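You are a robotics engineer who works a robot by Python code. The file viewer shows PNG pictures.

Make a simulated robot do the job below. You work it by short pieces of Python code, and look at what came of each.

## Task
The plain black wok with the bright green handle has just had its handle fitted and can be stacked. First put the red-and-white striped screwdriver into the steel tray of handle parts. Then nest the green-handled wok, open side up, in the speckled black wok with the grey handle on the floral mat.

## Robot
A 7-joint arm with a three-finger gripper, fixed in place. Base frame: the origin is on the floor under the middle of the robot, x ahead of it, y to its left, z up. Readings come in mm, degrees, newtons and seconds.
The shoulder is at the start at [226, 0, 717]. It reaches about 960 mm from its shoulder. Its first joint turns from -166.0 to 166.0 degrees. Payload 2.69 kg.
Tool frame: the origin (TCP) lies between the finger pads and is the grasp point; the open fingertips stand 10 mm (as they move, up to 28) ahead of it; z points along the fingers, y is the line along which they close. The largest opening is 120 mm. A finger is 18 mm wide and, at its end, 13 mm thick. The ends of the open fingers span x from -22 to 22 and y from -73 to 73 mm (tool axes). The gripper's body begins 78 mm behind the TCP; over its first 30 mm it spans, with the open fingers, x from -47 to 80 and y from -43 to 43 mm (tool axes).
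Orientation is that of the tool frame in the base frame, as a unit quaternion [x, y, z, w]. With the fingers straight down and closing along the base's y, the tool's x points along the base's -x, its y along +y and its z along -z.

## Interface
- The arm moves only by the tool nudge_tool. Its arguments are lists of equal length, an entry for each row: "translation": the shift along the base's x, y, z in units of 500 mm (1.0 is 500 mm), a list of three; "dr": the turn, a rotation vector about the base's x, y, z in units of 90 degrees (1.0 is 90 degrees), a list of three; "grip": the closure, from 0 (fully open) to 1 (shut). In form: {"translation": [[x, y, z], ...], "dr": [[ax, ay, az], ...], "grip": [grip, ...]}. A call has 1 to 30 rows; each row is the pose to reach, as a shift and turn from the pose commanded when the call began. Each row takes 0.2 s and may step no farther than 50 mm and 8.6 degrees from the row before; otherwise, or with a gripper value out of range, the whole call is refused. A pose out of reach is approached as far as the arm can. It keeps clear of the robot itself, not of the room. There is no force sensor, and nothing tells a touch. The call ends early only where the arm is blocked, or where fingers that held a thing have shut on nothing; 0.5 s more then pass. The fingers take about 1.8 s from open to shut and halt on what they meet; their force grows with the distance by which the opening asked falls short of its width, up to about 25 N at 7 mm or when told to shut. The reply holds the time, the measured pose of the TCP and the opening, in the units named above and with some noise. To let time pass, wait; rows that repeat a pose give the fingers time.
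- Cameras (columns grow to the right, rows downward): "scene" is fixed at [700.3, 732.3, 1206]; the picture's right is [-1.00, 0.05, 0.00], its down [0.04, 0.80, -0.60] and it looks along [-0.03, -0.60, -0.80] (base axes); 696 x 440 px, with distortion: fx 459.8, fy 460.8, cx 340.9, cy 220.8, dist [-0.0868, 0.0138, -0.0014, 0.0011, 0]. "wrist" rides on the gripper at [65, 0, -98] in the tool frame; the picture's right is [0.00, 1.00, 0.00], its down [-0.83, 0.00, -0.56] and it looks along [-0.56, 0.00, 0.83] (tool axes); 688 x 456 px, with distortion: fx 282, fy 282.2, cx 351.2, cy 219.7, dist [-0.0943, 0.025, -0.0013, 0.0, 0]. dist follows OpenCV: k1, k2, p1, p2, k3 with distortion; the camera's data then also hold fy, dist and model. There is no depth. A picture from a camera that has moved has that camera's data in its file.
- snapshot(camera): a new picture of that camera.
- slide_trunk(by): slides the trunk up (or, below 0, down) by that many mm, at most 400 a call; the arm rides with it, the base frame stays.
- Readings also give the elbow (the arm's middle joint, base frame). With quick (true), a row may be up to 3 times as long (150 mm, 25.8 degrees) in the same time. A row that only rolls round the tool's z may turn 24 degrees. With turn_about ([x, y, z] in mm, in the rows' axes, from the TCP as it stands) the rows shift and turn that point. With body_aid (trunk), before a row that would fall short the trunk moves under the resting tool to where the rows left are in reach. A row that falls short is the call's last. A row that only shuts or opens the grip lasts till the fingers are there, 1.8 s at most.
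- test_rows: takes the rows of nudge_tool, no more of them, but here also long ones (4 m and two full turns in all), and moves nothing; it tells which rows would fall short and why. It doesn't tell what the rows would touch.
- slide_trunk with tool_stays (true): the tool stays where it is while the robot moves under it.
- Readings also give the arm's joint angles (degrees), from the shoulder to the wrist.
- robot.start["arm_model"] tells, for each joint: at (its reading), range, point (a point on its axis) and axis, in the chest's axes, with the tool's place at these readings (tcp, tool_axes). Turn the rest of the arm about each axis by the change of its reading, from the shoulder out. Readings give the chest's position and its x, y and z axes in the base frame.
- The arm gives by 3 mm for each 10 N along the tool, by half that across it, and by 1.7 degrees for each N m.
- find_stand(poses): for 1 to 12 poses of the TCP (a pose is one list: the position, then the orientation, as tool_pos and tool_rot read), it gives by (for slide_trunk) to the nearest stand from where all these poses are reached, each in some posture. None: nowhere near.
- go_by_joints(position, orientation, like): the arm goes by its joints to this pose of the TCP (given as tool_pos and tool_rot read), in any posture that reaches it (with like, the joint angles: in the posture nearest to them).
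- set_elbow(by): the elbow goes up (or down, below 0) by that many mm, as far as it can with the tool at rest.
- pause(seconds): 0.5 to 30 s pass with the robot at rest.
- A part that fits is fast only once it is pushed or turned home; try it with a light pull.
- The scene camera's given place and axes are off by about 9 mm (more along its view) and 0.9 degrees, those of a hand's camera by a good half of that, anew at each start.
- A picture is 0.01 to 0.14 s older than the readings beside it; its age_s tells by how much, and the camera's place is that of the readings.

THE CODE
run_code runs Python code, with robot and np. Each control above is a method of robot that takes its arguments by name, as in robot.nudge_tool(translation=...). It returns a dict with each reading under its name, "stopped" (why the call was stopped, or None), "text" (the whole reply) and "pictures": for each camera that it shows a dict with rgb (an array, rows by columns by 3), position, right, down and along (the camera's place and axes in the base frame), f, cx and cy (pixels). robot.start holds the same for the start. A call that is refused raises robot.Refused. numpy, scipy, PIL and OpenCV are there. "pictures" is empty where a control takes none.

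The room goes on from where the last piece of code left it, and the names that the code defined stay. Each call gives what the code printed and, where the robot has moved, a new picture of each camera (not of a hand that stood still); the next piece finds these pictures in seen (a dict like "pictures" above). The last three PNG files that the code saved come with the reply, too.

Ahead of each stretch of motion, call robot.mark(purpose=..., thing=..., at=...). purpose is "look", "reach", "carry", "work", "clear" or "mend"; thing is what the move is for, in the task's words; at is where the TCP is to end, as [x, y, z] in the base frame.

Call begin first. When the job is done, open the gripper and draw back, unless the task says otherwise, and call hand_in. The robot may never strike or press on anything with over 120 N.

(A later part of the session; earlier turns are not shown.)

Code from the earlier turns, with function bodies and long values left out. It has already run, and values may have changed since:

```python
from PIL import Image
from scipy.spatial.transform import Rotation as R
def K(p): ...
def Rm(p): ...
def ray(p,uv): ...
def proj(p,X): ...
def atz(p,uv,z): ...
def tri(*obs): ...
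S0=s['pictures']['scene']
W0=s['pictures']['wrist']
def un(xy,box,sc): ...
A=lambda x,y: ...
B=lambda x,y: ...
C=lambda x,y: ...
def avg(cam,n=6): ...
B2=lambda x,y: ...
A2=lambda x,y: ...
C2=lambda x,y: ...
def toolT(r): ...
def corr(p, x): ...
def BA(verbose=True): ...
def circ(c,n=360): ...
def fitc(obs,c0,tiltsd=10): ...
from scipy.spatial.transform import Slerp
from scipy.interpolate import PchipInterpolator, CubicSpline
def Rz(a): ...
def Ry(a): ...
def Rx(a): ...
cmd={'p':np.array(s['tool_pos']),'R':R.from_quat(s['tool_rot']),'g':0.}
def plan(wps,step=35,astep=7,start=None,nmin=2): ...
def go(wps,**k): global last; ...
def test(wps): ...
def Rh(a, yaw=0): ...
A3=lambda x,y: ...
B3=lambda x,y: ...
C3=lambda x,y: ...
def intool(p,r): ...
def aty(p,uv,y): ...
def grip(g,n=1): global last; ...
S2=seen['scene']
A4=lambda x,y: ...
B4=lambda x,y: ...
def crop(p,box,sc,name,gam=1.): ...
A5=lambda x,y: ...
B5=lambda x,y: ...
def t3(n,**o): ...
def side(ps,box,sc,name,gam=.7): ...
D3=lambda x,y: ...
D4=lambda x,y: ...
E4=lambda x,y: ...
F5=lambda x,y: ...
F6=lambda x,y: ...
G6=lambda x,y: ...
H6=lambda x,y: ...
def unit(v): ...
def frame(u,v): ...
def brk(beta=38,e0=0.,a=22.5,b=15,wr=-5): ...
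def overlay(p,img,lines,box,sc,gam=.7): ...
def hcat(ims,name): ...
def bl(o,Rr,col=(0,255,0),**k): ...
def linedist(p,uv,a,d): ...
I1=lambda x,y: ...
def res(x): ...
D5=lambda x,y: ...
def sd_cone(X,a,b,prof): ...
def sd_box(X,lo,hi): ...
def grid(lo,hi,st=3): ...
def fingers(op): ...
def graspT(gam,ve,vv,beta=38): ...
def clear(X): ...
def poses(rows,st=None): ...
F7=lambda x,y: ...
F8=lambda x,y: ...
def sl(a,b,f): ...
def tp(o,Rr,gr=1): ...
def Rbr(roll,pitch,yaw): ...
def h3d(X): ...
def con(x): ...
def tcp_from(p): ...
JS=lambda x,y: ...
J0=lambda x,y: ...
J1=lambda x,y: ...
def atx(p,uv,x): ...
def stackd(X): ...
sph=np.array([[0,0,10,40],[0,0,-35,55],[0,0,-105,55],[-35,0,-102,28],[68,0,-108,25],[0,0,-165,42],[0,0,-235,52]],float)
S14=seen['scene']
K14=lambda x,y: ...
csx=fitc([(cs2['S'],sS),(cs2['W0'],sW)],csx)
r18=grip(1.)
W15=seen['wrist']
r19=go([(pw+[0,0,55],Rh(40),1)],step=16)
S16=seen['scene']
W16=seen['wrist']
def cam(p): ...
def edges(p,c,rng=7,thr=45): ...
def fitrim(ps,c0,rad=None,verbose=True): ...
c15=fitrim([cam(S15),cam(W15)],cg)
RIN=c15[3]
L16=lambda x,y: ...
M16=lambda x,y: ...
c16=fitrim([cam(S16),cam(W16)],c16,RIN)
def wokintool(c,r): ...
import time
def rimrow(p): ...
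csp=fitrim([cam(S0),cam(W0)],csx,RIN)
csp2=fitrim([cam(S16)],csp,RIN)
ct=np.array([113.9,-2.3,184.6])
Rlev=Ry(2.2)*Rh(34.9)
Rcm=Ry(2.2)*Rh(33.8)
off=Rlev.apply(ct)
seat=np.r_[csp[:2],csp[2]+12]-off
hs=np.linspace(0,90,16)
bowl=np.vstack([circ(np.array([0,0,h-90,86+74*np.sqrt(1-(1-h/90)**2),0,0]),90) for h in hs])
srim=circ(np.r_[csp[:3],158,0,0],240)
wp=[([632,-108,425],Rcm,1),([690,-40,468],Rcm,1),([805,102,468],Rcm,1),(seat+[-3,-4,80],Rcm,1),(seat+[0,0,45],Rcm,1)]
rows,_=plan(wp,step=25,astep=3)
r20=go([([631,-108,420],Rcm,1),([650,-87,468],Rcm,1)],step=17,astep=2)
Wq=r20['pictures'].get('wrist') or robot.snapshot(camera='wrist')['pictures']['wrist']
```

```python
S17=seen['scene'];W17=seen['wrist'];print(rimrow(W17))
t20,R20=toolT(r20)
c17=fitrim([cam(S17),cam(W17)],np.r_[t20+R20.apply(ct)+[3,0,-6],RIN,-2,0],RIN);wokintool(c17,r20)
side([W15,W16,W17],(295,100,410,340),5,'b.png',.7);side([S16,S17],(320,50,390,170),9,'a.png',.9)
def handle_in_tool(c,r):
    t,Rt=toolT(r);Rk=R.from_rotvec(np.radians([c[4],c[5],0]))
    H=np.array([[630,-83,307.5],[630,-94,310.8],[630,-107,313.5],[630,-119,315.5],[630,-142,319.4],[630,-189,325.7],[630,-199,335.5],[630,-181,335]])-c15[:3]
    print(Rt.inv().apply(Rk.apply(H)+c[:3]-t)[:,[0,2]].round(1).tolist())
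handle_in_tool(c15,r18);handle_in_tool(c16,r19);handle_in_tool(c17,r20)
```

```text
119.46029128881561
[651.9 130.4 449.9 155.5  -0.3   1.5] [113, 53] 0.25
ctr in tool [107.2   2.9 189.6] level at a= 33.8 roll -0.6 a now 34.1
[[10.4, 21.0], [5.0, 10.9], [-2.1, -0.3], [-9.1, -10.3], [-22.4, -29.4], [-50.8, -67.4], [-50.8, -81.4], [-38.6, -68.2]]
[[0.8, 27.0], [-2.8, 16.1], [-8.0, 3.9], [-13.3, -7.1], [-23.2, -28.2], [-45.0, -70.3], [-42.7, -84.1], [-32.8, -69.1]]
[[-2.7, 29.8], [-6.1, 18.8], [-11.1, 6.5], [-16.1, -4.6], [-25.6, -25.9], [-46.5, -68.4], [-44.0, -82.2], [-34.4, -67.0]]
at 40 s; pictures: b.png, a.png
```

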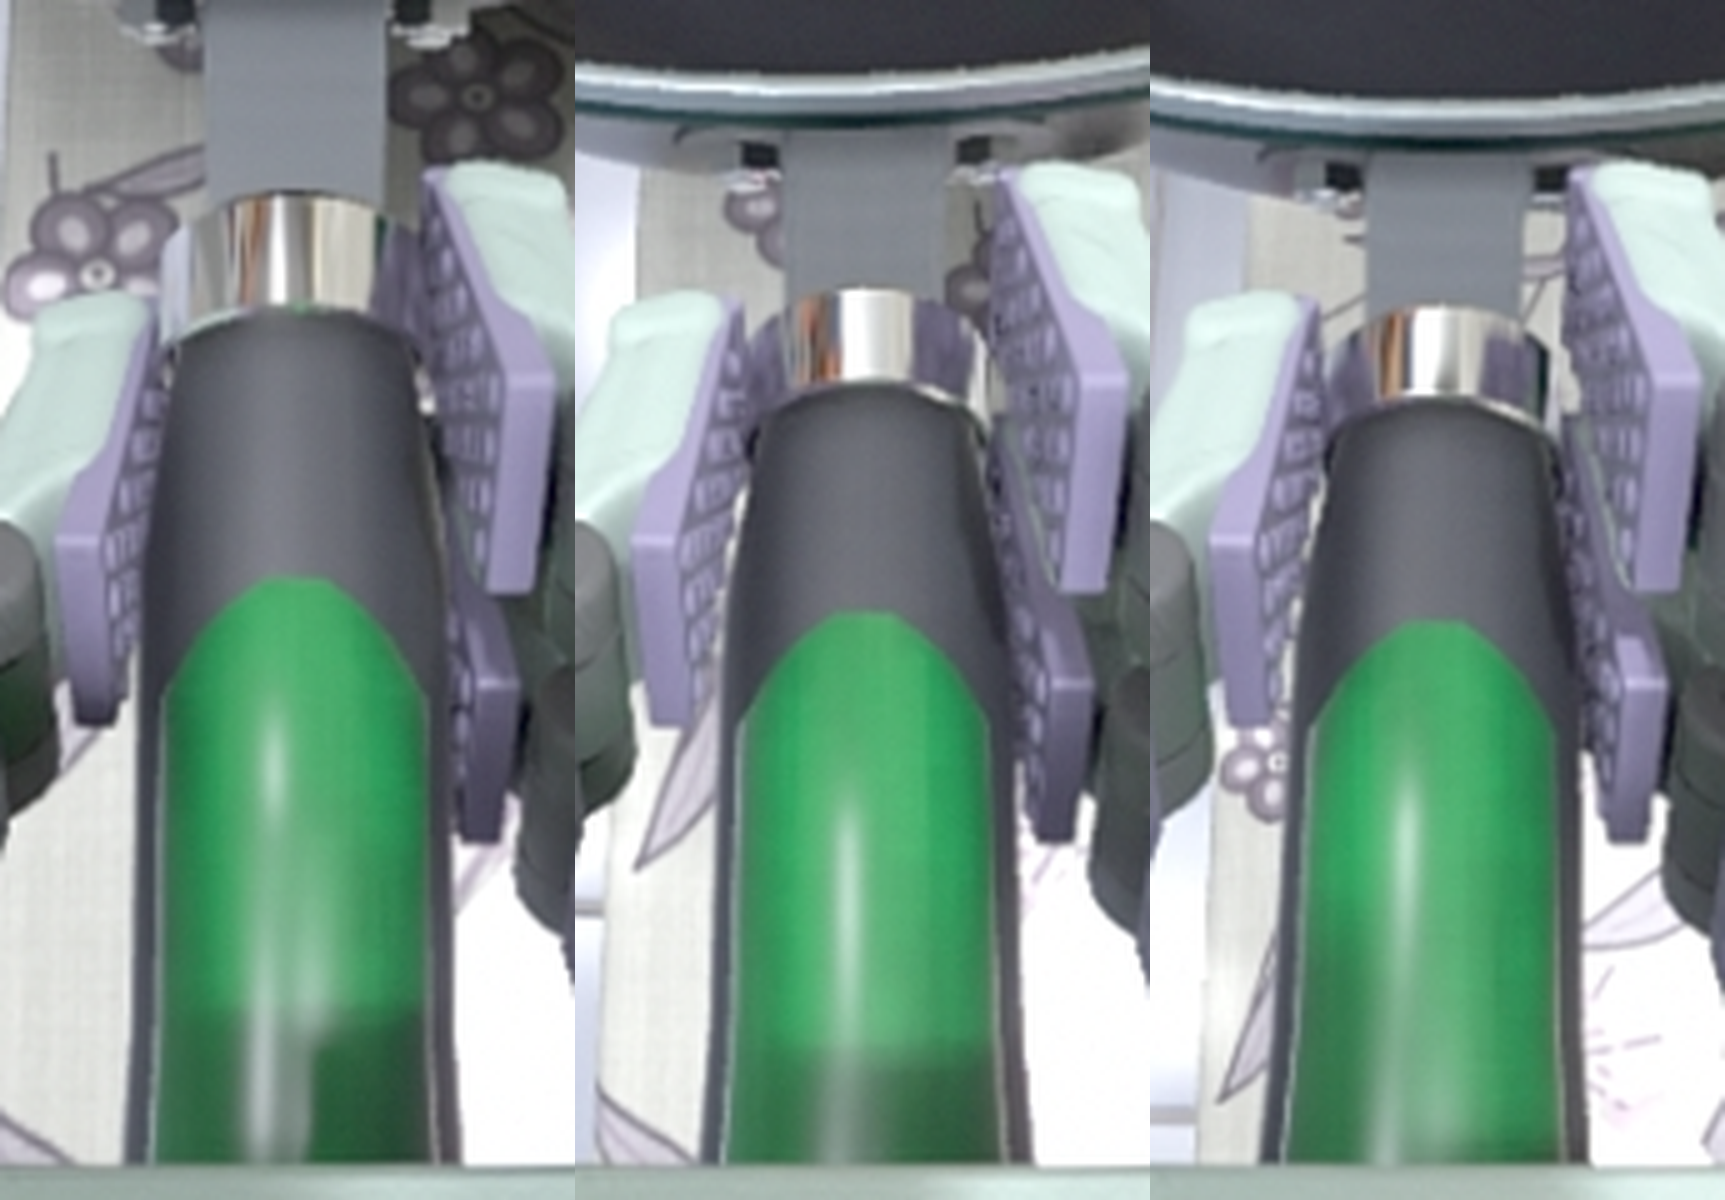

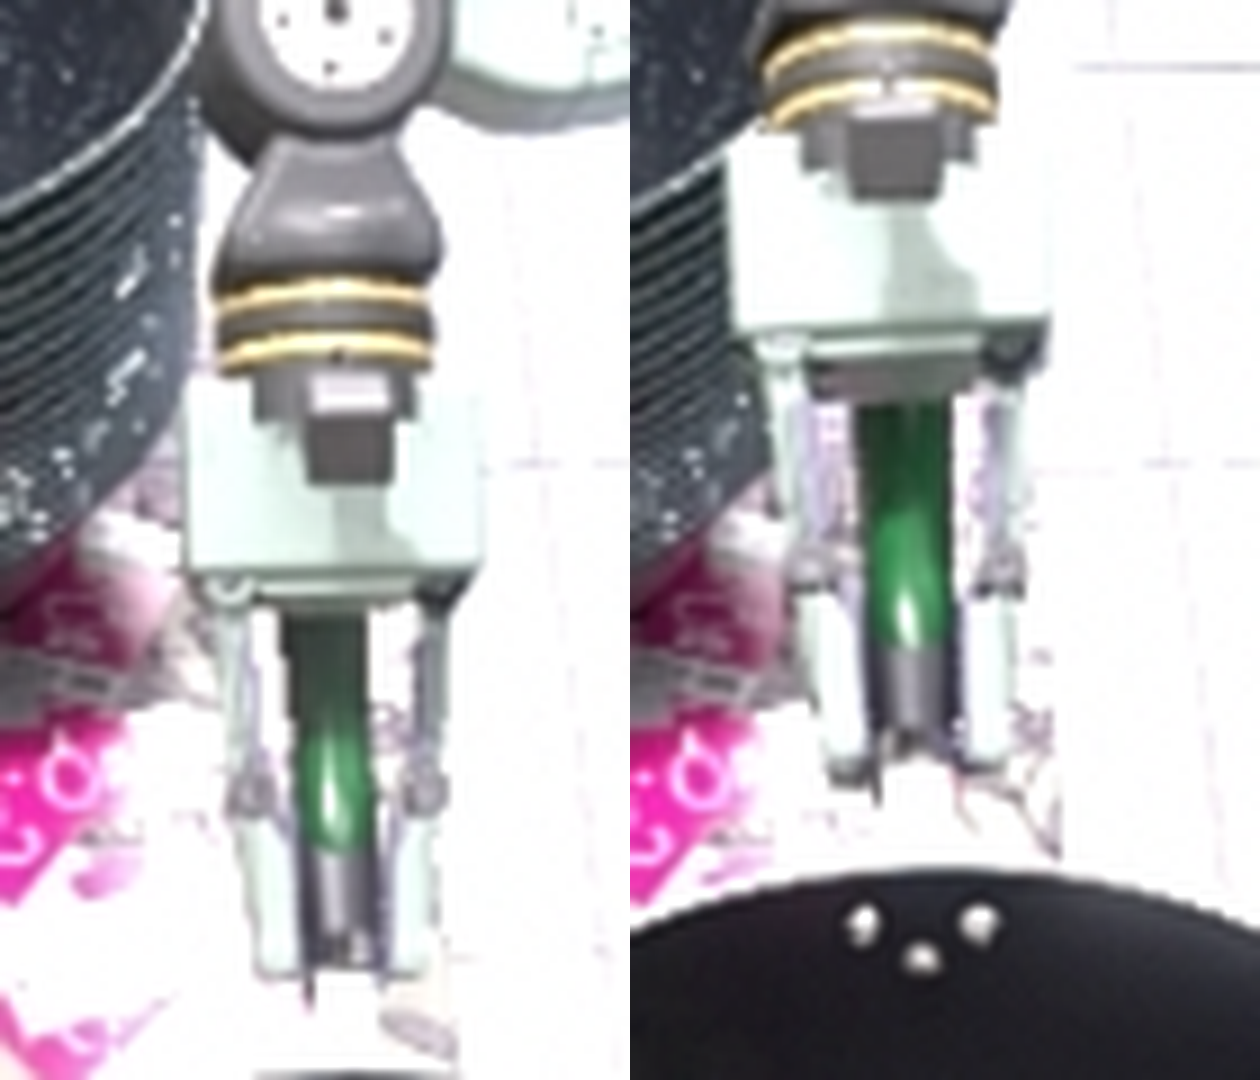

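```python
def plan(wps,step=35,astep=7,start=None,nmin=2,ramp=3):
    st=start or cmd
    Ps=np.array([st['p']]+[w[0] for w in wps],float)
    Rs=R.concatenate([st['R']]+[w[1] for w in wps]);G=[st['g']]+[w[2] for w in wps]
    d=[max(np.linalg.norm(Ps[i+1]-Ps[i])/step,np.degrees((Rs[i+1]*Rs[i].inv()).magnitude())/astep,1e-3) for i in range(len(wps))]
    t=np.r_[0,np.cumsum(d)];f=PchipInterpolator(t,Ps);sl_=Slerp(t,Rs)
    n=max(nmin,int(np.ceil(t[-1]))+ramp-1)
    w=np.minimum(1,np.minimum(np.arange(1,n+1),np.arange(n,0,-1))/ramp);u=np.clip(np.cumsum(w)/w.sum()*t[-1],0,t[-1])
    rows=dict(translation=((f(u)-Ps[0])/500).tolist(),dr=((sl_(u)*Rs[0].inv()).as_rotvec(degrees=True)/90).tolist(),grip=np.interp(u,t,G).tolist())
    return rows,{'p':Ps[-1],'R':Rs[-1],'g':G[-1]}
ct=np.array([107.8,2.9,189.2]);Rlev=Ry(.8)*Rh(33.8);Rcm=Ry(.8)*Rh(33.5)
off=Rlev.apply(ct);seat=np.array([840,364,326.5+12])-off;print(seat)
robot.mark(purpose='carry',thing='green-handled wok',at=seat.round().tolist())
r21=go([(seat*[1,1,0]+[-40,-48,468],Rcm,1),(seat+[-7,-8,92],Rcm,1),(seat+[0,0,55],Rcm,1)],step=19,astep=3,ramp=6)
```

```text
[837.31908407 146.80907106 354.20996744]
23 rows; None 
clock: 45.6
tool_pos: [836.2, 146.3, 408.5]
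tool_rot: [0.625, 0.621, 0.327, -0.341]
opening: 24.3
joint angles: [39.3, 67.5, -85.3, 66.3, 122.8, -65.6, 102.2]
elbow: [504.6, -184.9, 583.7]
joints allow a turn about the tool's z of: [80.0, -280.0]
trunk travel left (down, up): [-294.0, 319.0]
chest position: [127.3, 0.8, 717.1]
chest axes: [[1.0, 0.0, -0.0005], [0.0, 1.0, -0.0003], [0.0005, 0.0003, 1.0]]
at 46 s; pictures: scene, wrist
```

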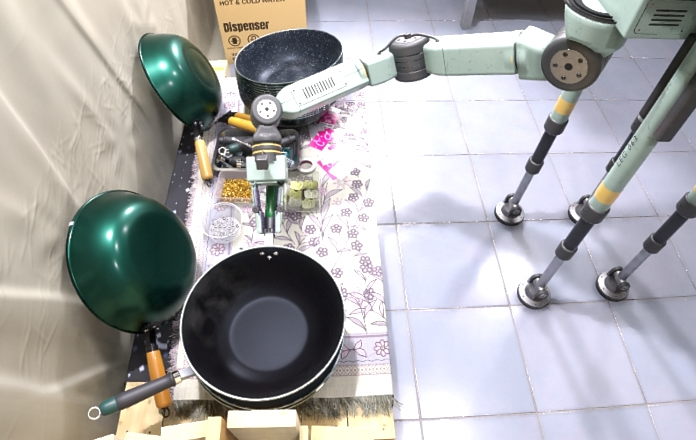

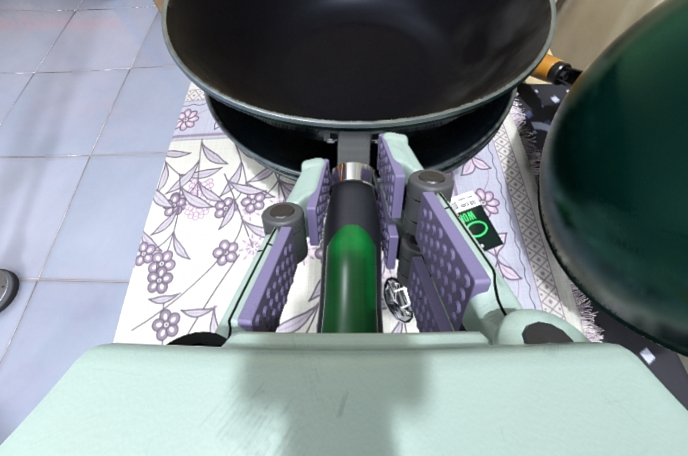

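```python
S18=seen['scene'];W18=seen['wrist'];print(rimrow(W18))
t21,R21=toolT(r21)
c18=fitrim([cam(S18),cam(W18)],np.r_[t21+R21.apply(ct),RIN,0,0],RIN);wokintool(c18,r21);fitrim([cam(S18)],c18,RIN)
Image.fromarray(overlay(cam(S18),S18['rgb'],[(circ(c18),(0,255,0)),(circ(csp2),(255,0,0))],(140,200,380,440),4,.8)).save('a.png')
Image.fromarray(overlay(cam(W18),W18['rgb'],[(circ(csp2)[180:],(255,0,0))],(120,0,600,240),3,.7)).save('b.png')
```

```text
120.40942646223736
[838.8 363.6 391.1 155.5  -0.6   0.5] [120, 48] 0.19
ctr in tool [105.8   3.9 190.5] level at a= 33.0 roll -0.7 a now 33.6
[838.5 363.5 390.9 155.5  -0.4   0.4] [119] 0.04
at 46 s; pictures: a.png, b.png
```

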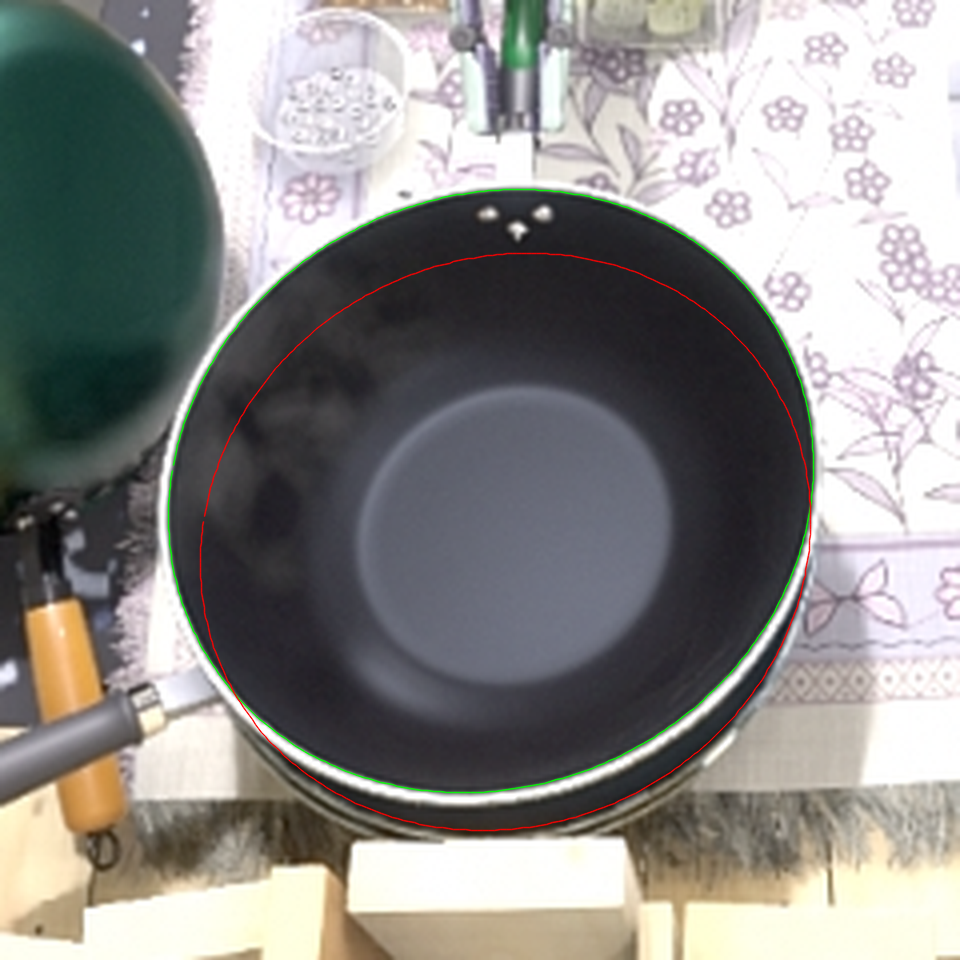

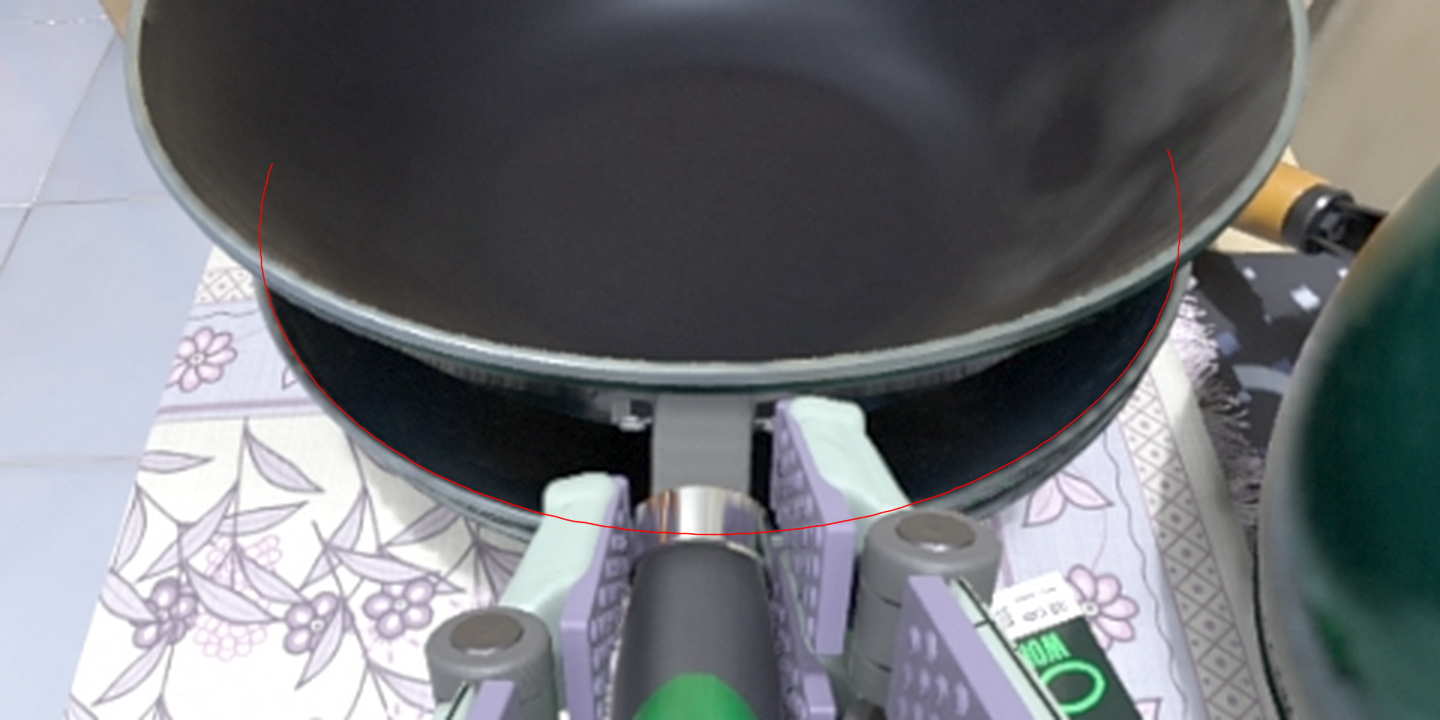

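```python
pe=cmd['p']+[1,1,-47]
robot.mark(purpose='carry',thing='green-handled wok',at=pe.round().tolist())
r22=go([(pe,Rcm,1)],step=9,ramp=4)
```

```text
9 rows; None 
clock: 48.1
tool_pos: [837.3, 149.2, 359.6]
tool_rot: [0.624, 0.62, 0.329, -0.342]
opening: 24.3
joint angles: [37.0, 64.2, -86.1, 60.8, 122.9, -64.9, 96.7]
elbow: [506.0, -165.9, 560.8]
joints allow a turn about the tool's z of: [80.0, -270.0]
trunk travel left (down, up): [-294.0, 319.0]
chest position: [126.1, -0.6, 716.8]
chest axes: [[1.0, 0.0, -0.0007], [0.0, 1.0, -0.0002], [0.0007, 0.0002, 1.0]]
at 48 s; pictures: scene, wrist
```

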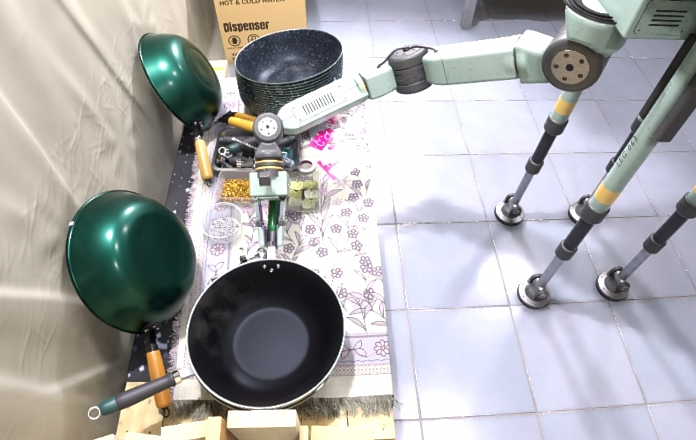

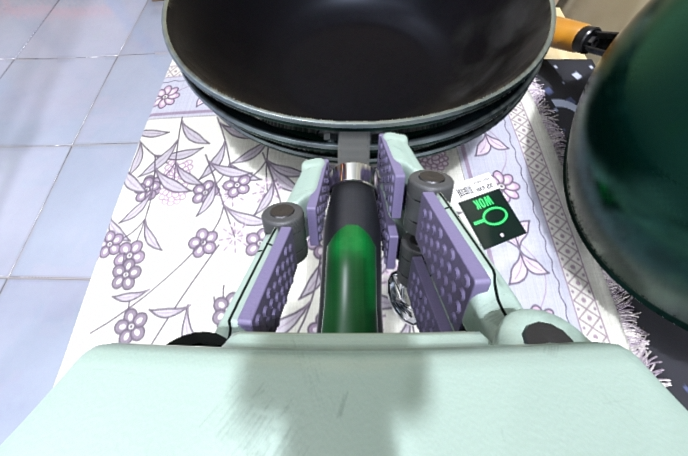

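```python
S19=seen['scene'];W19=seen['wrist'];print(rimrow(W19))
t22,R22=toolT(r22)
c19=fitrim([cam(S19),cam(W19)],np.r_[t22+R22.apply(ct),RIN,0,0],RIN);wokintool(c19,r22);fitrim([cam(S19)],c19,RIN)
Image.fromarray(overlay(cam(S19),S19['rgb'],[(circ(c19),(0,255,0)),(circ(csp2),(255,0,0))],(80,200,380,440),4,.8)).save('a.png')
Image.fromarray(overlay(cam(W19),W19['rgb'],[],(120,0,600,240),3,.7)).save('b.png')
```

```text
120.35180204410973
[839.7 367.2 345.1 155.5  -0.3   0.6] [118, 47] 0.2
ctr in tool [107.7   3.5 190.1] level at a= 33.0 roll -0.5 a now 33.3
[839.  366.8 344.6 155.5  -0.1   0.2] [118] 0.05
at 48 s; pictures: a.png, b.png
```

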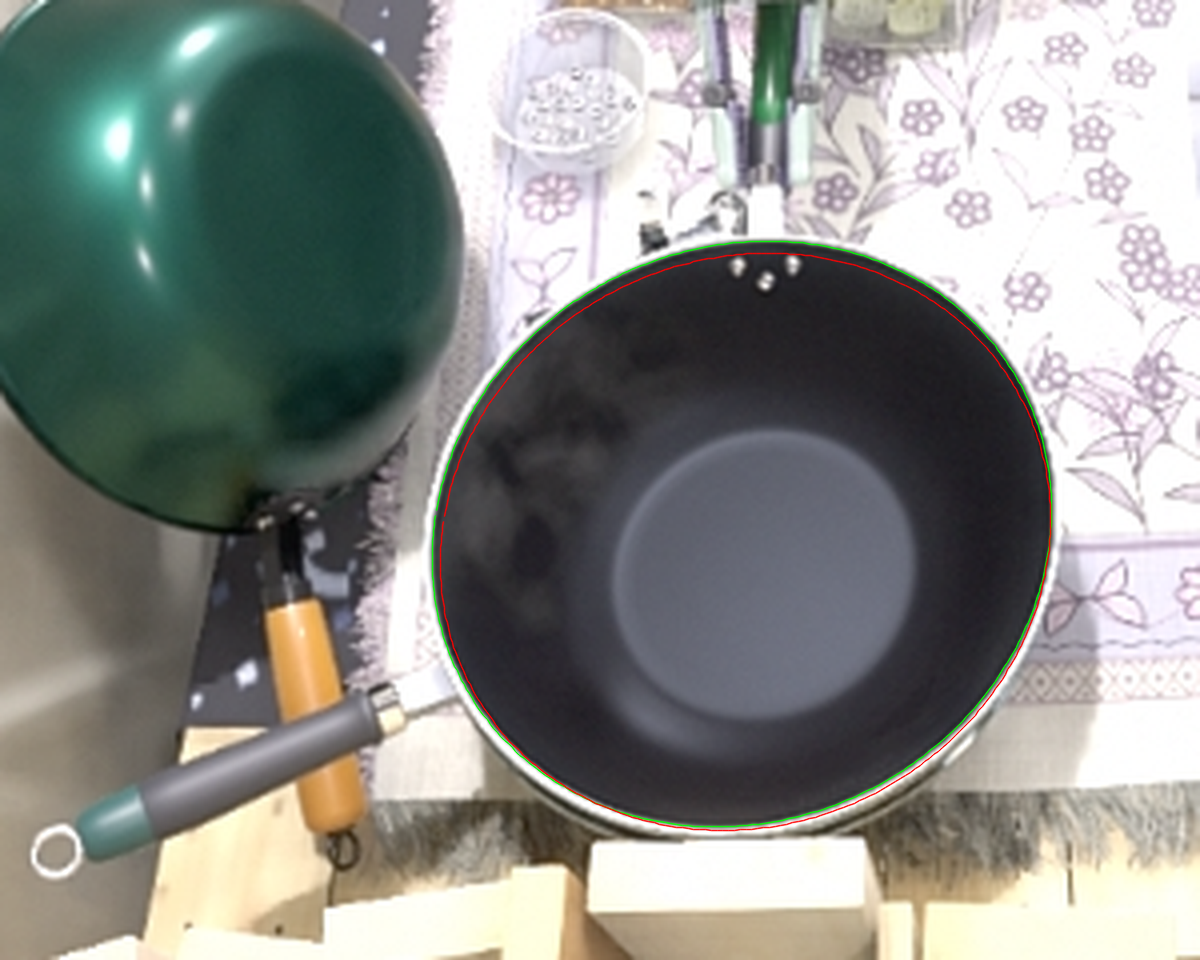

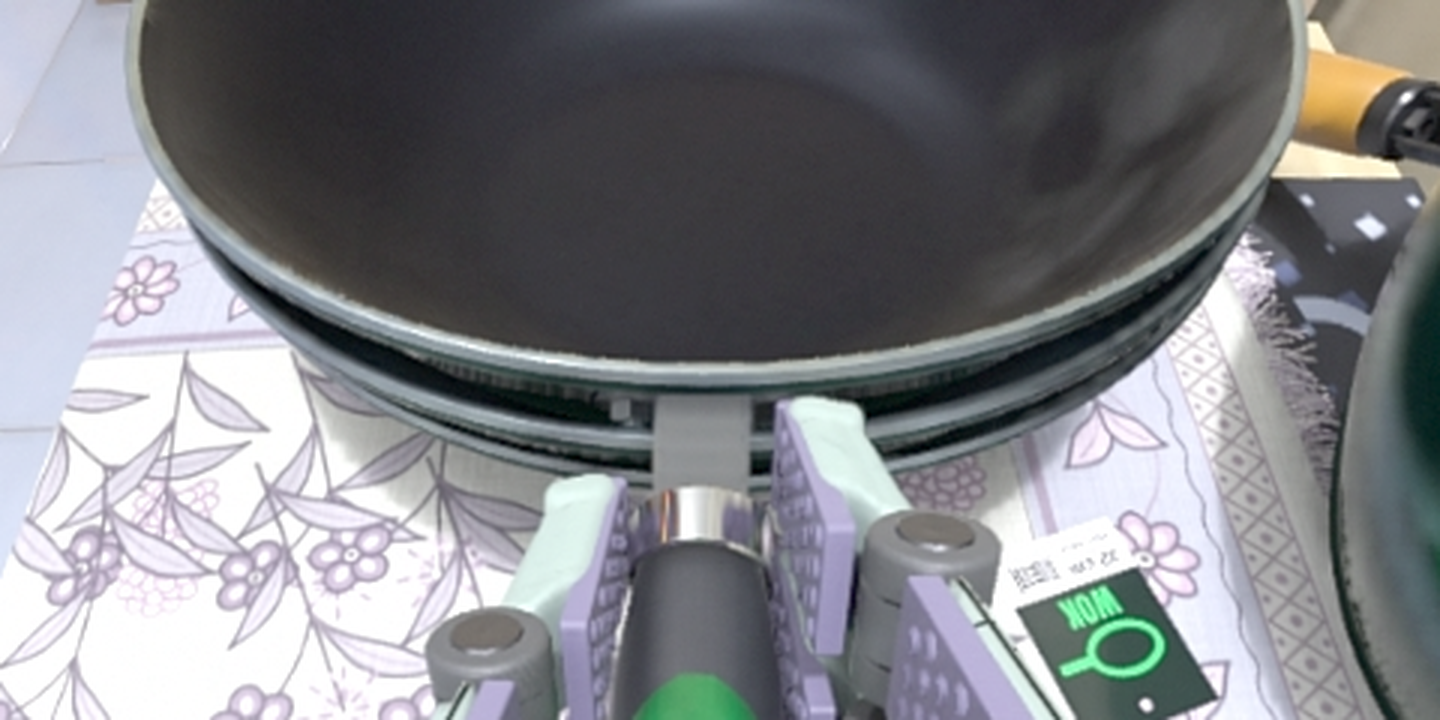

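```python
r23=go([(cmd['p']+[0,-1,-5],Rcm,1)],step=3,ramp=1)
```

```text
2 rows; None 
clock: 49.3
tool_pos: [838.0, 148.9, 359.3]
tool_rot: [0.622, 0.618, 0.334, -0.347]
opening: 24.3
joint angles: [36.7, 63.6, -85.7, 59.9, 123.3, -65.3, 95.8]
elbow: [505.9, -165.6, 560.5]
joints allow a turn about the tool's z of: [80.0, -270.0]
trunk travel left (down, up): [-294.0, 319.0]
chest position: [125.8, -0.6, 717.2]
chest axes: [[1.0, 0.0, -0.0001], [0.0, 1.0, -0.0001], [0.0001, 0.0001, 1.0]]
at 49 s; pictures: scene, wrist
```

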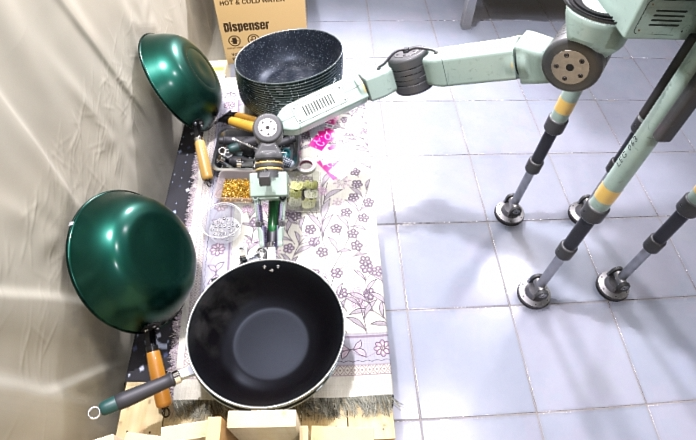

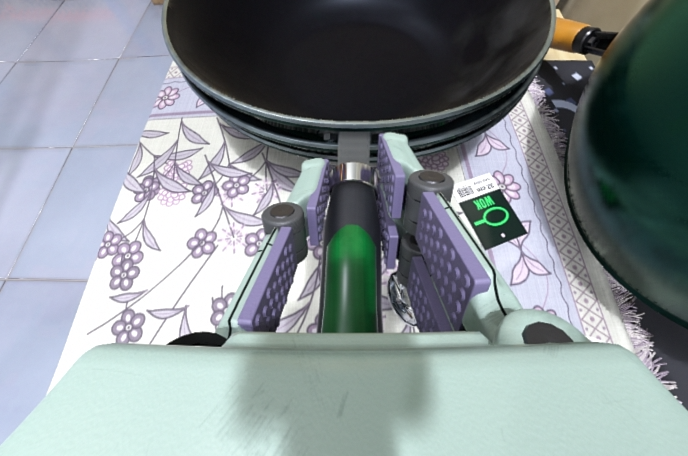

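```python
S20=seen['scene'];W20=seen['wrist'];print(rimrow(W20))
t23,R23=toolT(r23)
c20=fitrim([cam(S20),cam(W20)],np.r_[t23+R23.apply(ct),RIN,0,0],RIN);wokintool(c20,r23);fitrim([cam(S20)],c20,RIN)
side([S19,S20],(80,230,360,440),3,'a.png',.8)
Image.fromarray(overlay(cam(W20),W20['rgb'],[],(120,0,600,240),3,.7)).save('b.png')
```

```text
120.44180045871559
[839.6 366.2 344.4 155.5   0.3   0.5] [119, 49] 0.19
ctr in tool [104.1   2.8 191.3] level at a= 32.8 roll -0.6 a now 32.4
[839.1 366.5 345.  155.5   0.6   0.2] [118] 0.04
at 49 s; pictures: a.png, b.png
```

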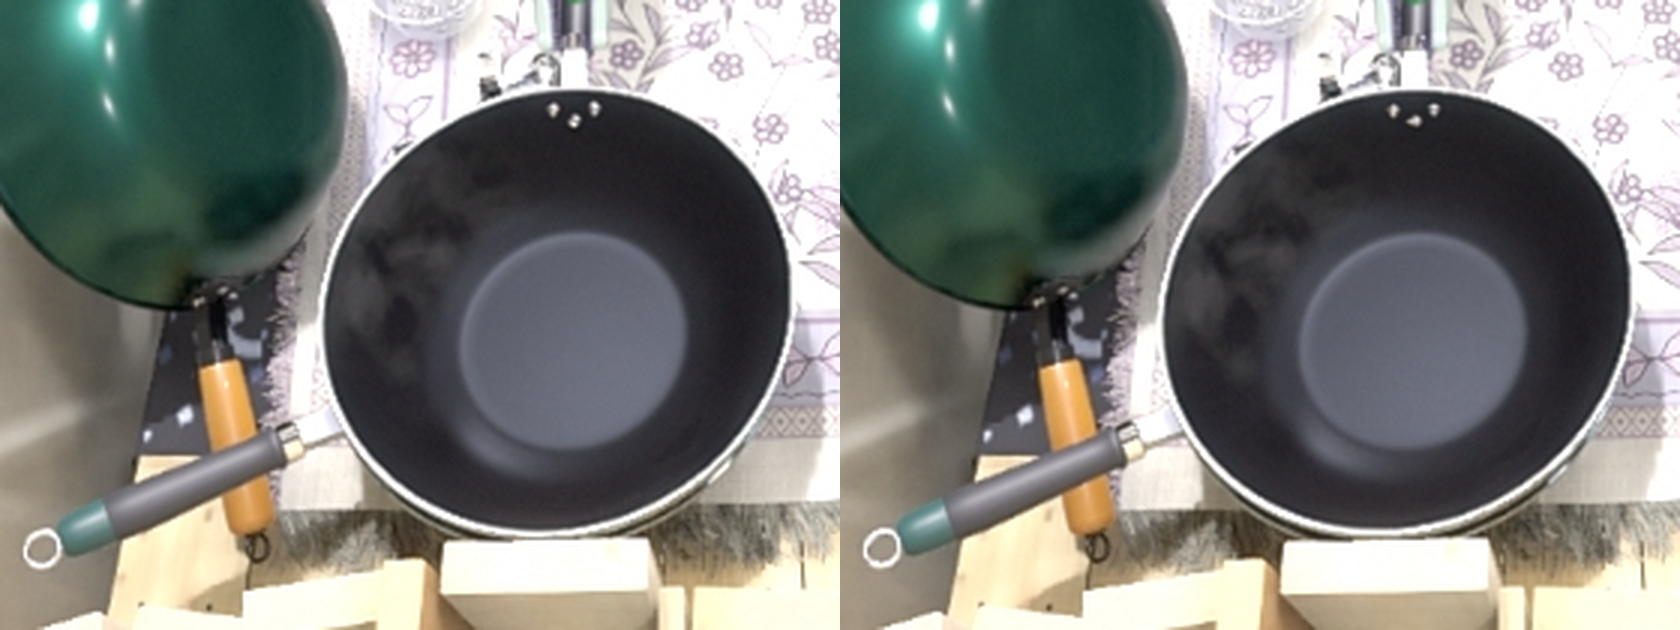

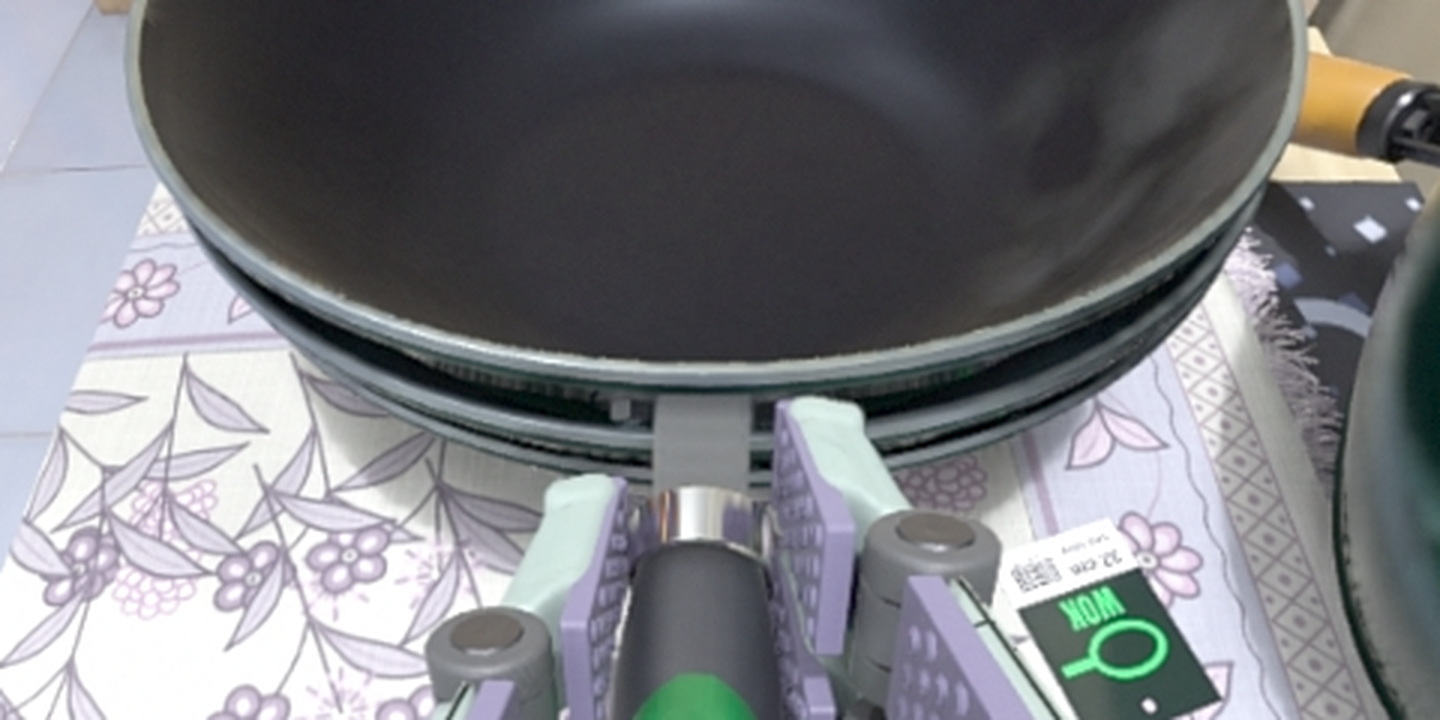

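```python
robot.mark(purpose='clear',thing='green-handled wok',at=[730,70,520])
r24=grip(.52)
pc=cmd['p'].copy()
r25=go([(pc+[0,-4,22],Rh(38),.52),(pc+[-4,-18,80],Rh(43),.4),([730,70,520],Rh(50),0)],step=28,astep=4)
```

```text
None clock: 50.2
tool_pos: [838.2, 146.9, 359.0]
tool_rot: [0.625, 0.625, 0.327, -0.336]
opening: 57.2
joint angles: [36.8, 63.0, -84.2, 60.5, 120.1, -65.9, 97.1]
elbow: [508.0, -169.9, 558.7]
joints allow a turn about the tool's z of: [80.0, -270.0]
trunk travel left (down, up): [-294.0, 319.0]
chest position: [125.5, 0.9, 717.9]
chest axes: [[1.0, 0.0, 0.0002], [0.0, 1.0, 0.0], [-0.0002, 0.0, 1.0]]
11 rows; None 
clock: 52.9
tool_pos: [727.8, 71.3, 519.1]
tool_rot: [0.664, 0.665, 0.243, -0.242]
opening: 119.8
joint angles: [60.0, 82.9, -86.7, 101.9, 114.8, -68.7, 126.7]
elbow: [433.7, -290.8, 673.2]
joints allow a turn about the tool's z of: [70.0, -300.0]
trunk travel left (down, up): [-294.0, 319.0]
chest position: [125.6, 0.9, 717.5]
chest axes: [[1.0, 0.0, -0.0001], [0.0, 1.0, 0.0], [0.0001, 0.0, 1.0]]
at 53 s; pictures: scene, wrist
```

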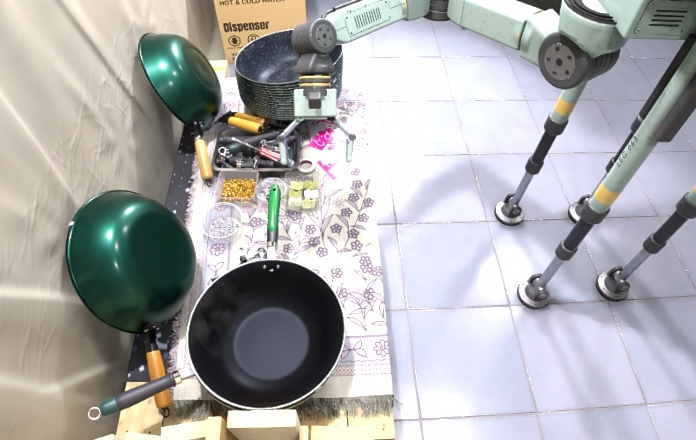

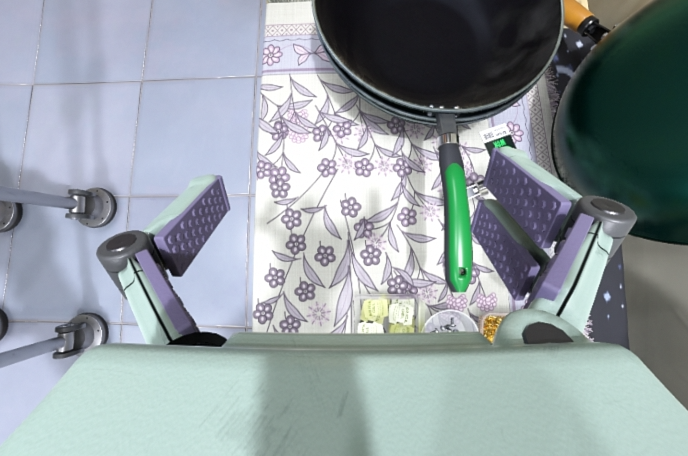

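```python
S21=seen['scene'];W21=seen['wrist']
c21=fitrim([cam(S21),cam(W21)],c20,RIN);fitrim([cam(S21)],c21,RIN);print(csp2.round(1))
side([S0,S21],(60,20,440,440),2,'a.png',.9);side([S0,S21],(195,100,335,250),6,'b.png',.75)
d=np.abs(S21['rgb'].astype(int)-S0['rgb']).max(2);Image.fromarray(np.clip(d*3,0,255).astype(np.uint8)).resize((1392,880)).save('c.png')
```

```text
[839.  366.6 340.5 155.5  -1.1  -0.1] [119, 58] 0.22
[838.4 367.3 342.1 155.5  -0.8  -0.3] [118] 0.03
[839.9 364.5 327.8 155.5  -0.3  -0.4]
at 53 s; pictures: a.png, b.png, c.png
```

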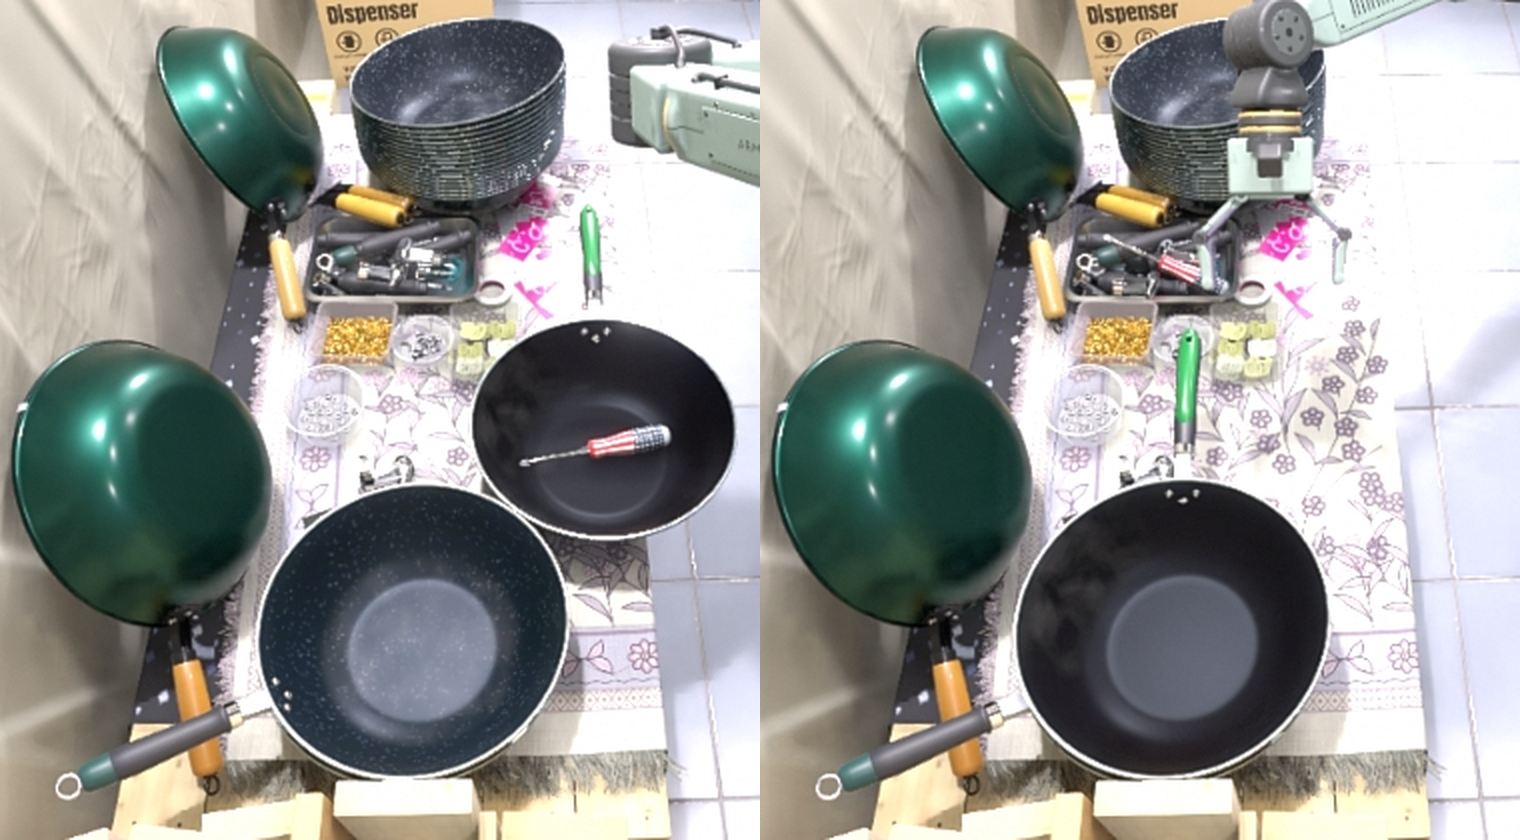

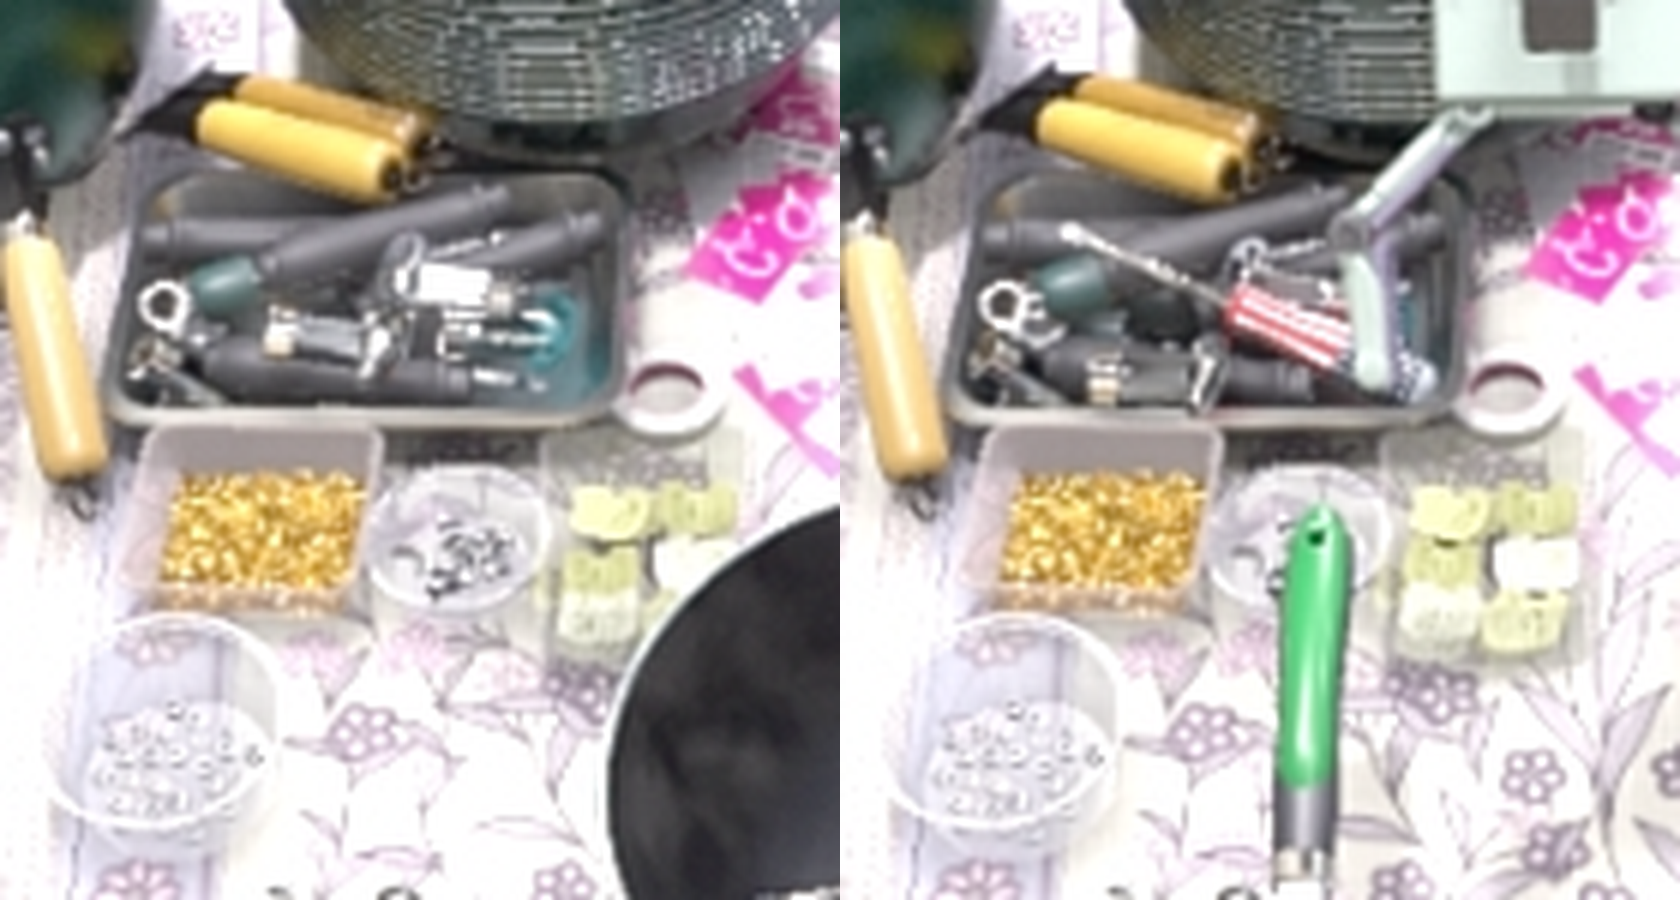

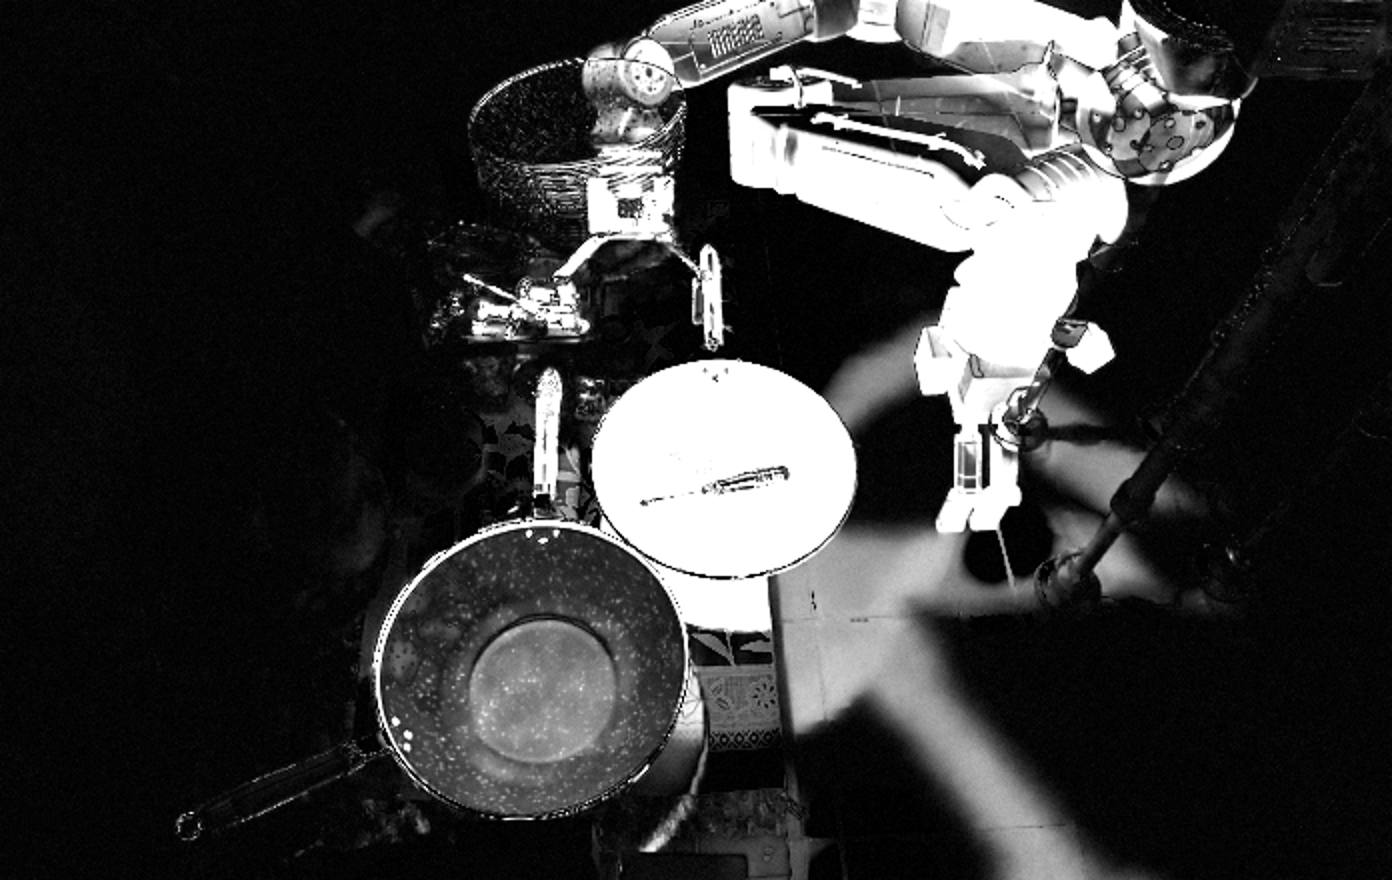

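```python
def edge_rows(p):
    g_=p['rgb'].astype(float)[...,0]
    out=[]
    for c in (246,252,258):
        v=g_[25:60,c];k=len(v)-1-np.argmax(v[::-1]>170);out.append(25+k+(v[k]-170)/(v[k]-v[min(k+1,len(v)-1)]+1e-6))
    v=g_[64,225:245];k=np.argmax(v<170);out.append(225+k-1+(v[k-1]-170)/(v[k-1]-v[k]))
    return np.round(out,1)
for n in (0,1,2,3,4,5,6,7,8,10,11,13,14,15,16,17,18,19,21): print(n,edge_rows(globals()['S%d'%n]))
side([S0,S2,S14,S20],(225,20,355,130),3,'a.png',.8)
```

```text
0 [ 46.3  42.5  39.  232.8]
1 [ 46.3  42.5  39.  232.8]
2 [ 46.3  42.5  39.  232.8]
3 [ 46.3  42.5  35.5 232.6]
4 [ 46.3  42.5  39.  232.9]
5 [ 46.3  42.5  39.  232.7]
6 [ 46.4  42.3  39.1 232.8]
7 [ 46.4  42.3  39.1 235.3]
8 [ 46.4  42.3  39.  232.9]
10 [ 46.4  41.8  38.6 232.9]
11 [ 46.3  41.8  38.6 232.8]
13 [ 46.1  41.7  38.5 235.3]
14 [ 46.1  41.7  38.6 235.3]
15 [ 46.1  41.7  38.6 235.3]
16 [ 46.   41.7  38.5 235.3]
17 [ 46.   41.7  38.5 235.3]
18 [ 46.   41.7  38.5 235.3]
19 [ 46.   41.7  38.5 235.3]
21 [ 46.   41.7  38.5 235.3]
at 53 s; pictures: a.png
```

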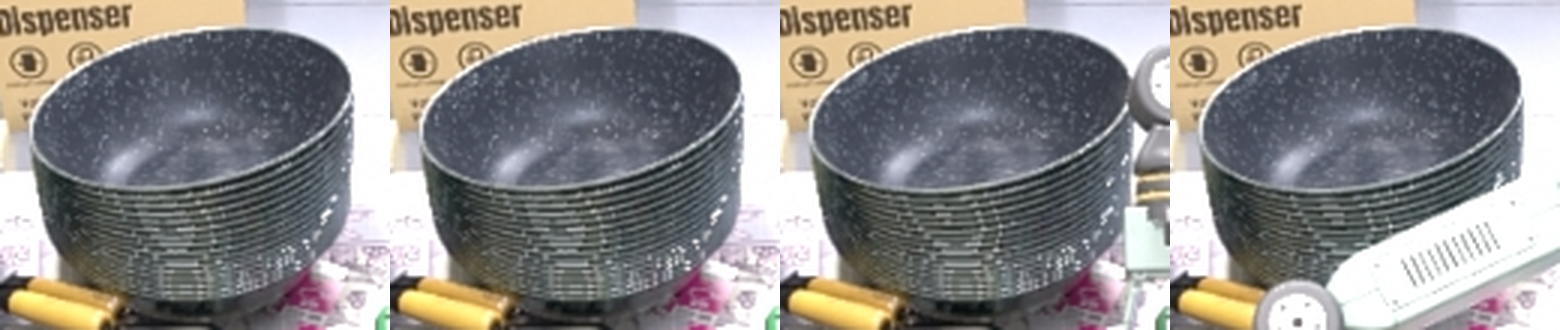

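Request:
hand_in()

```text
Handed in.
```

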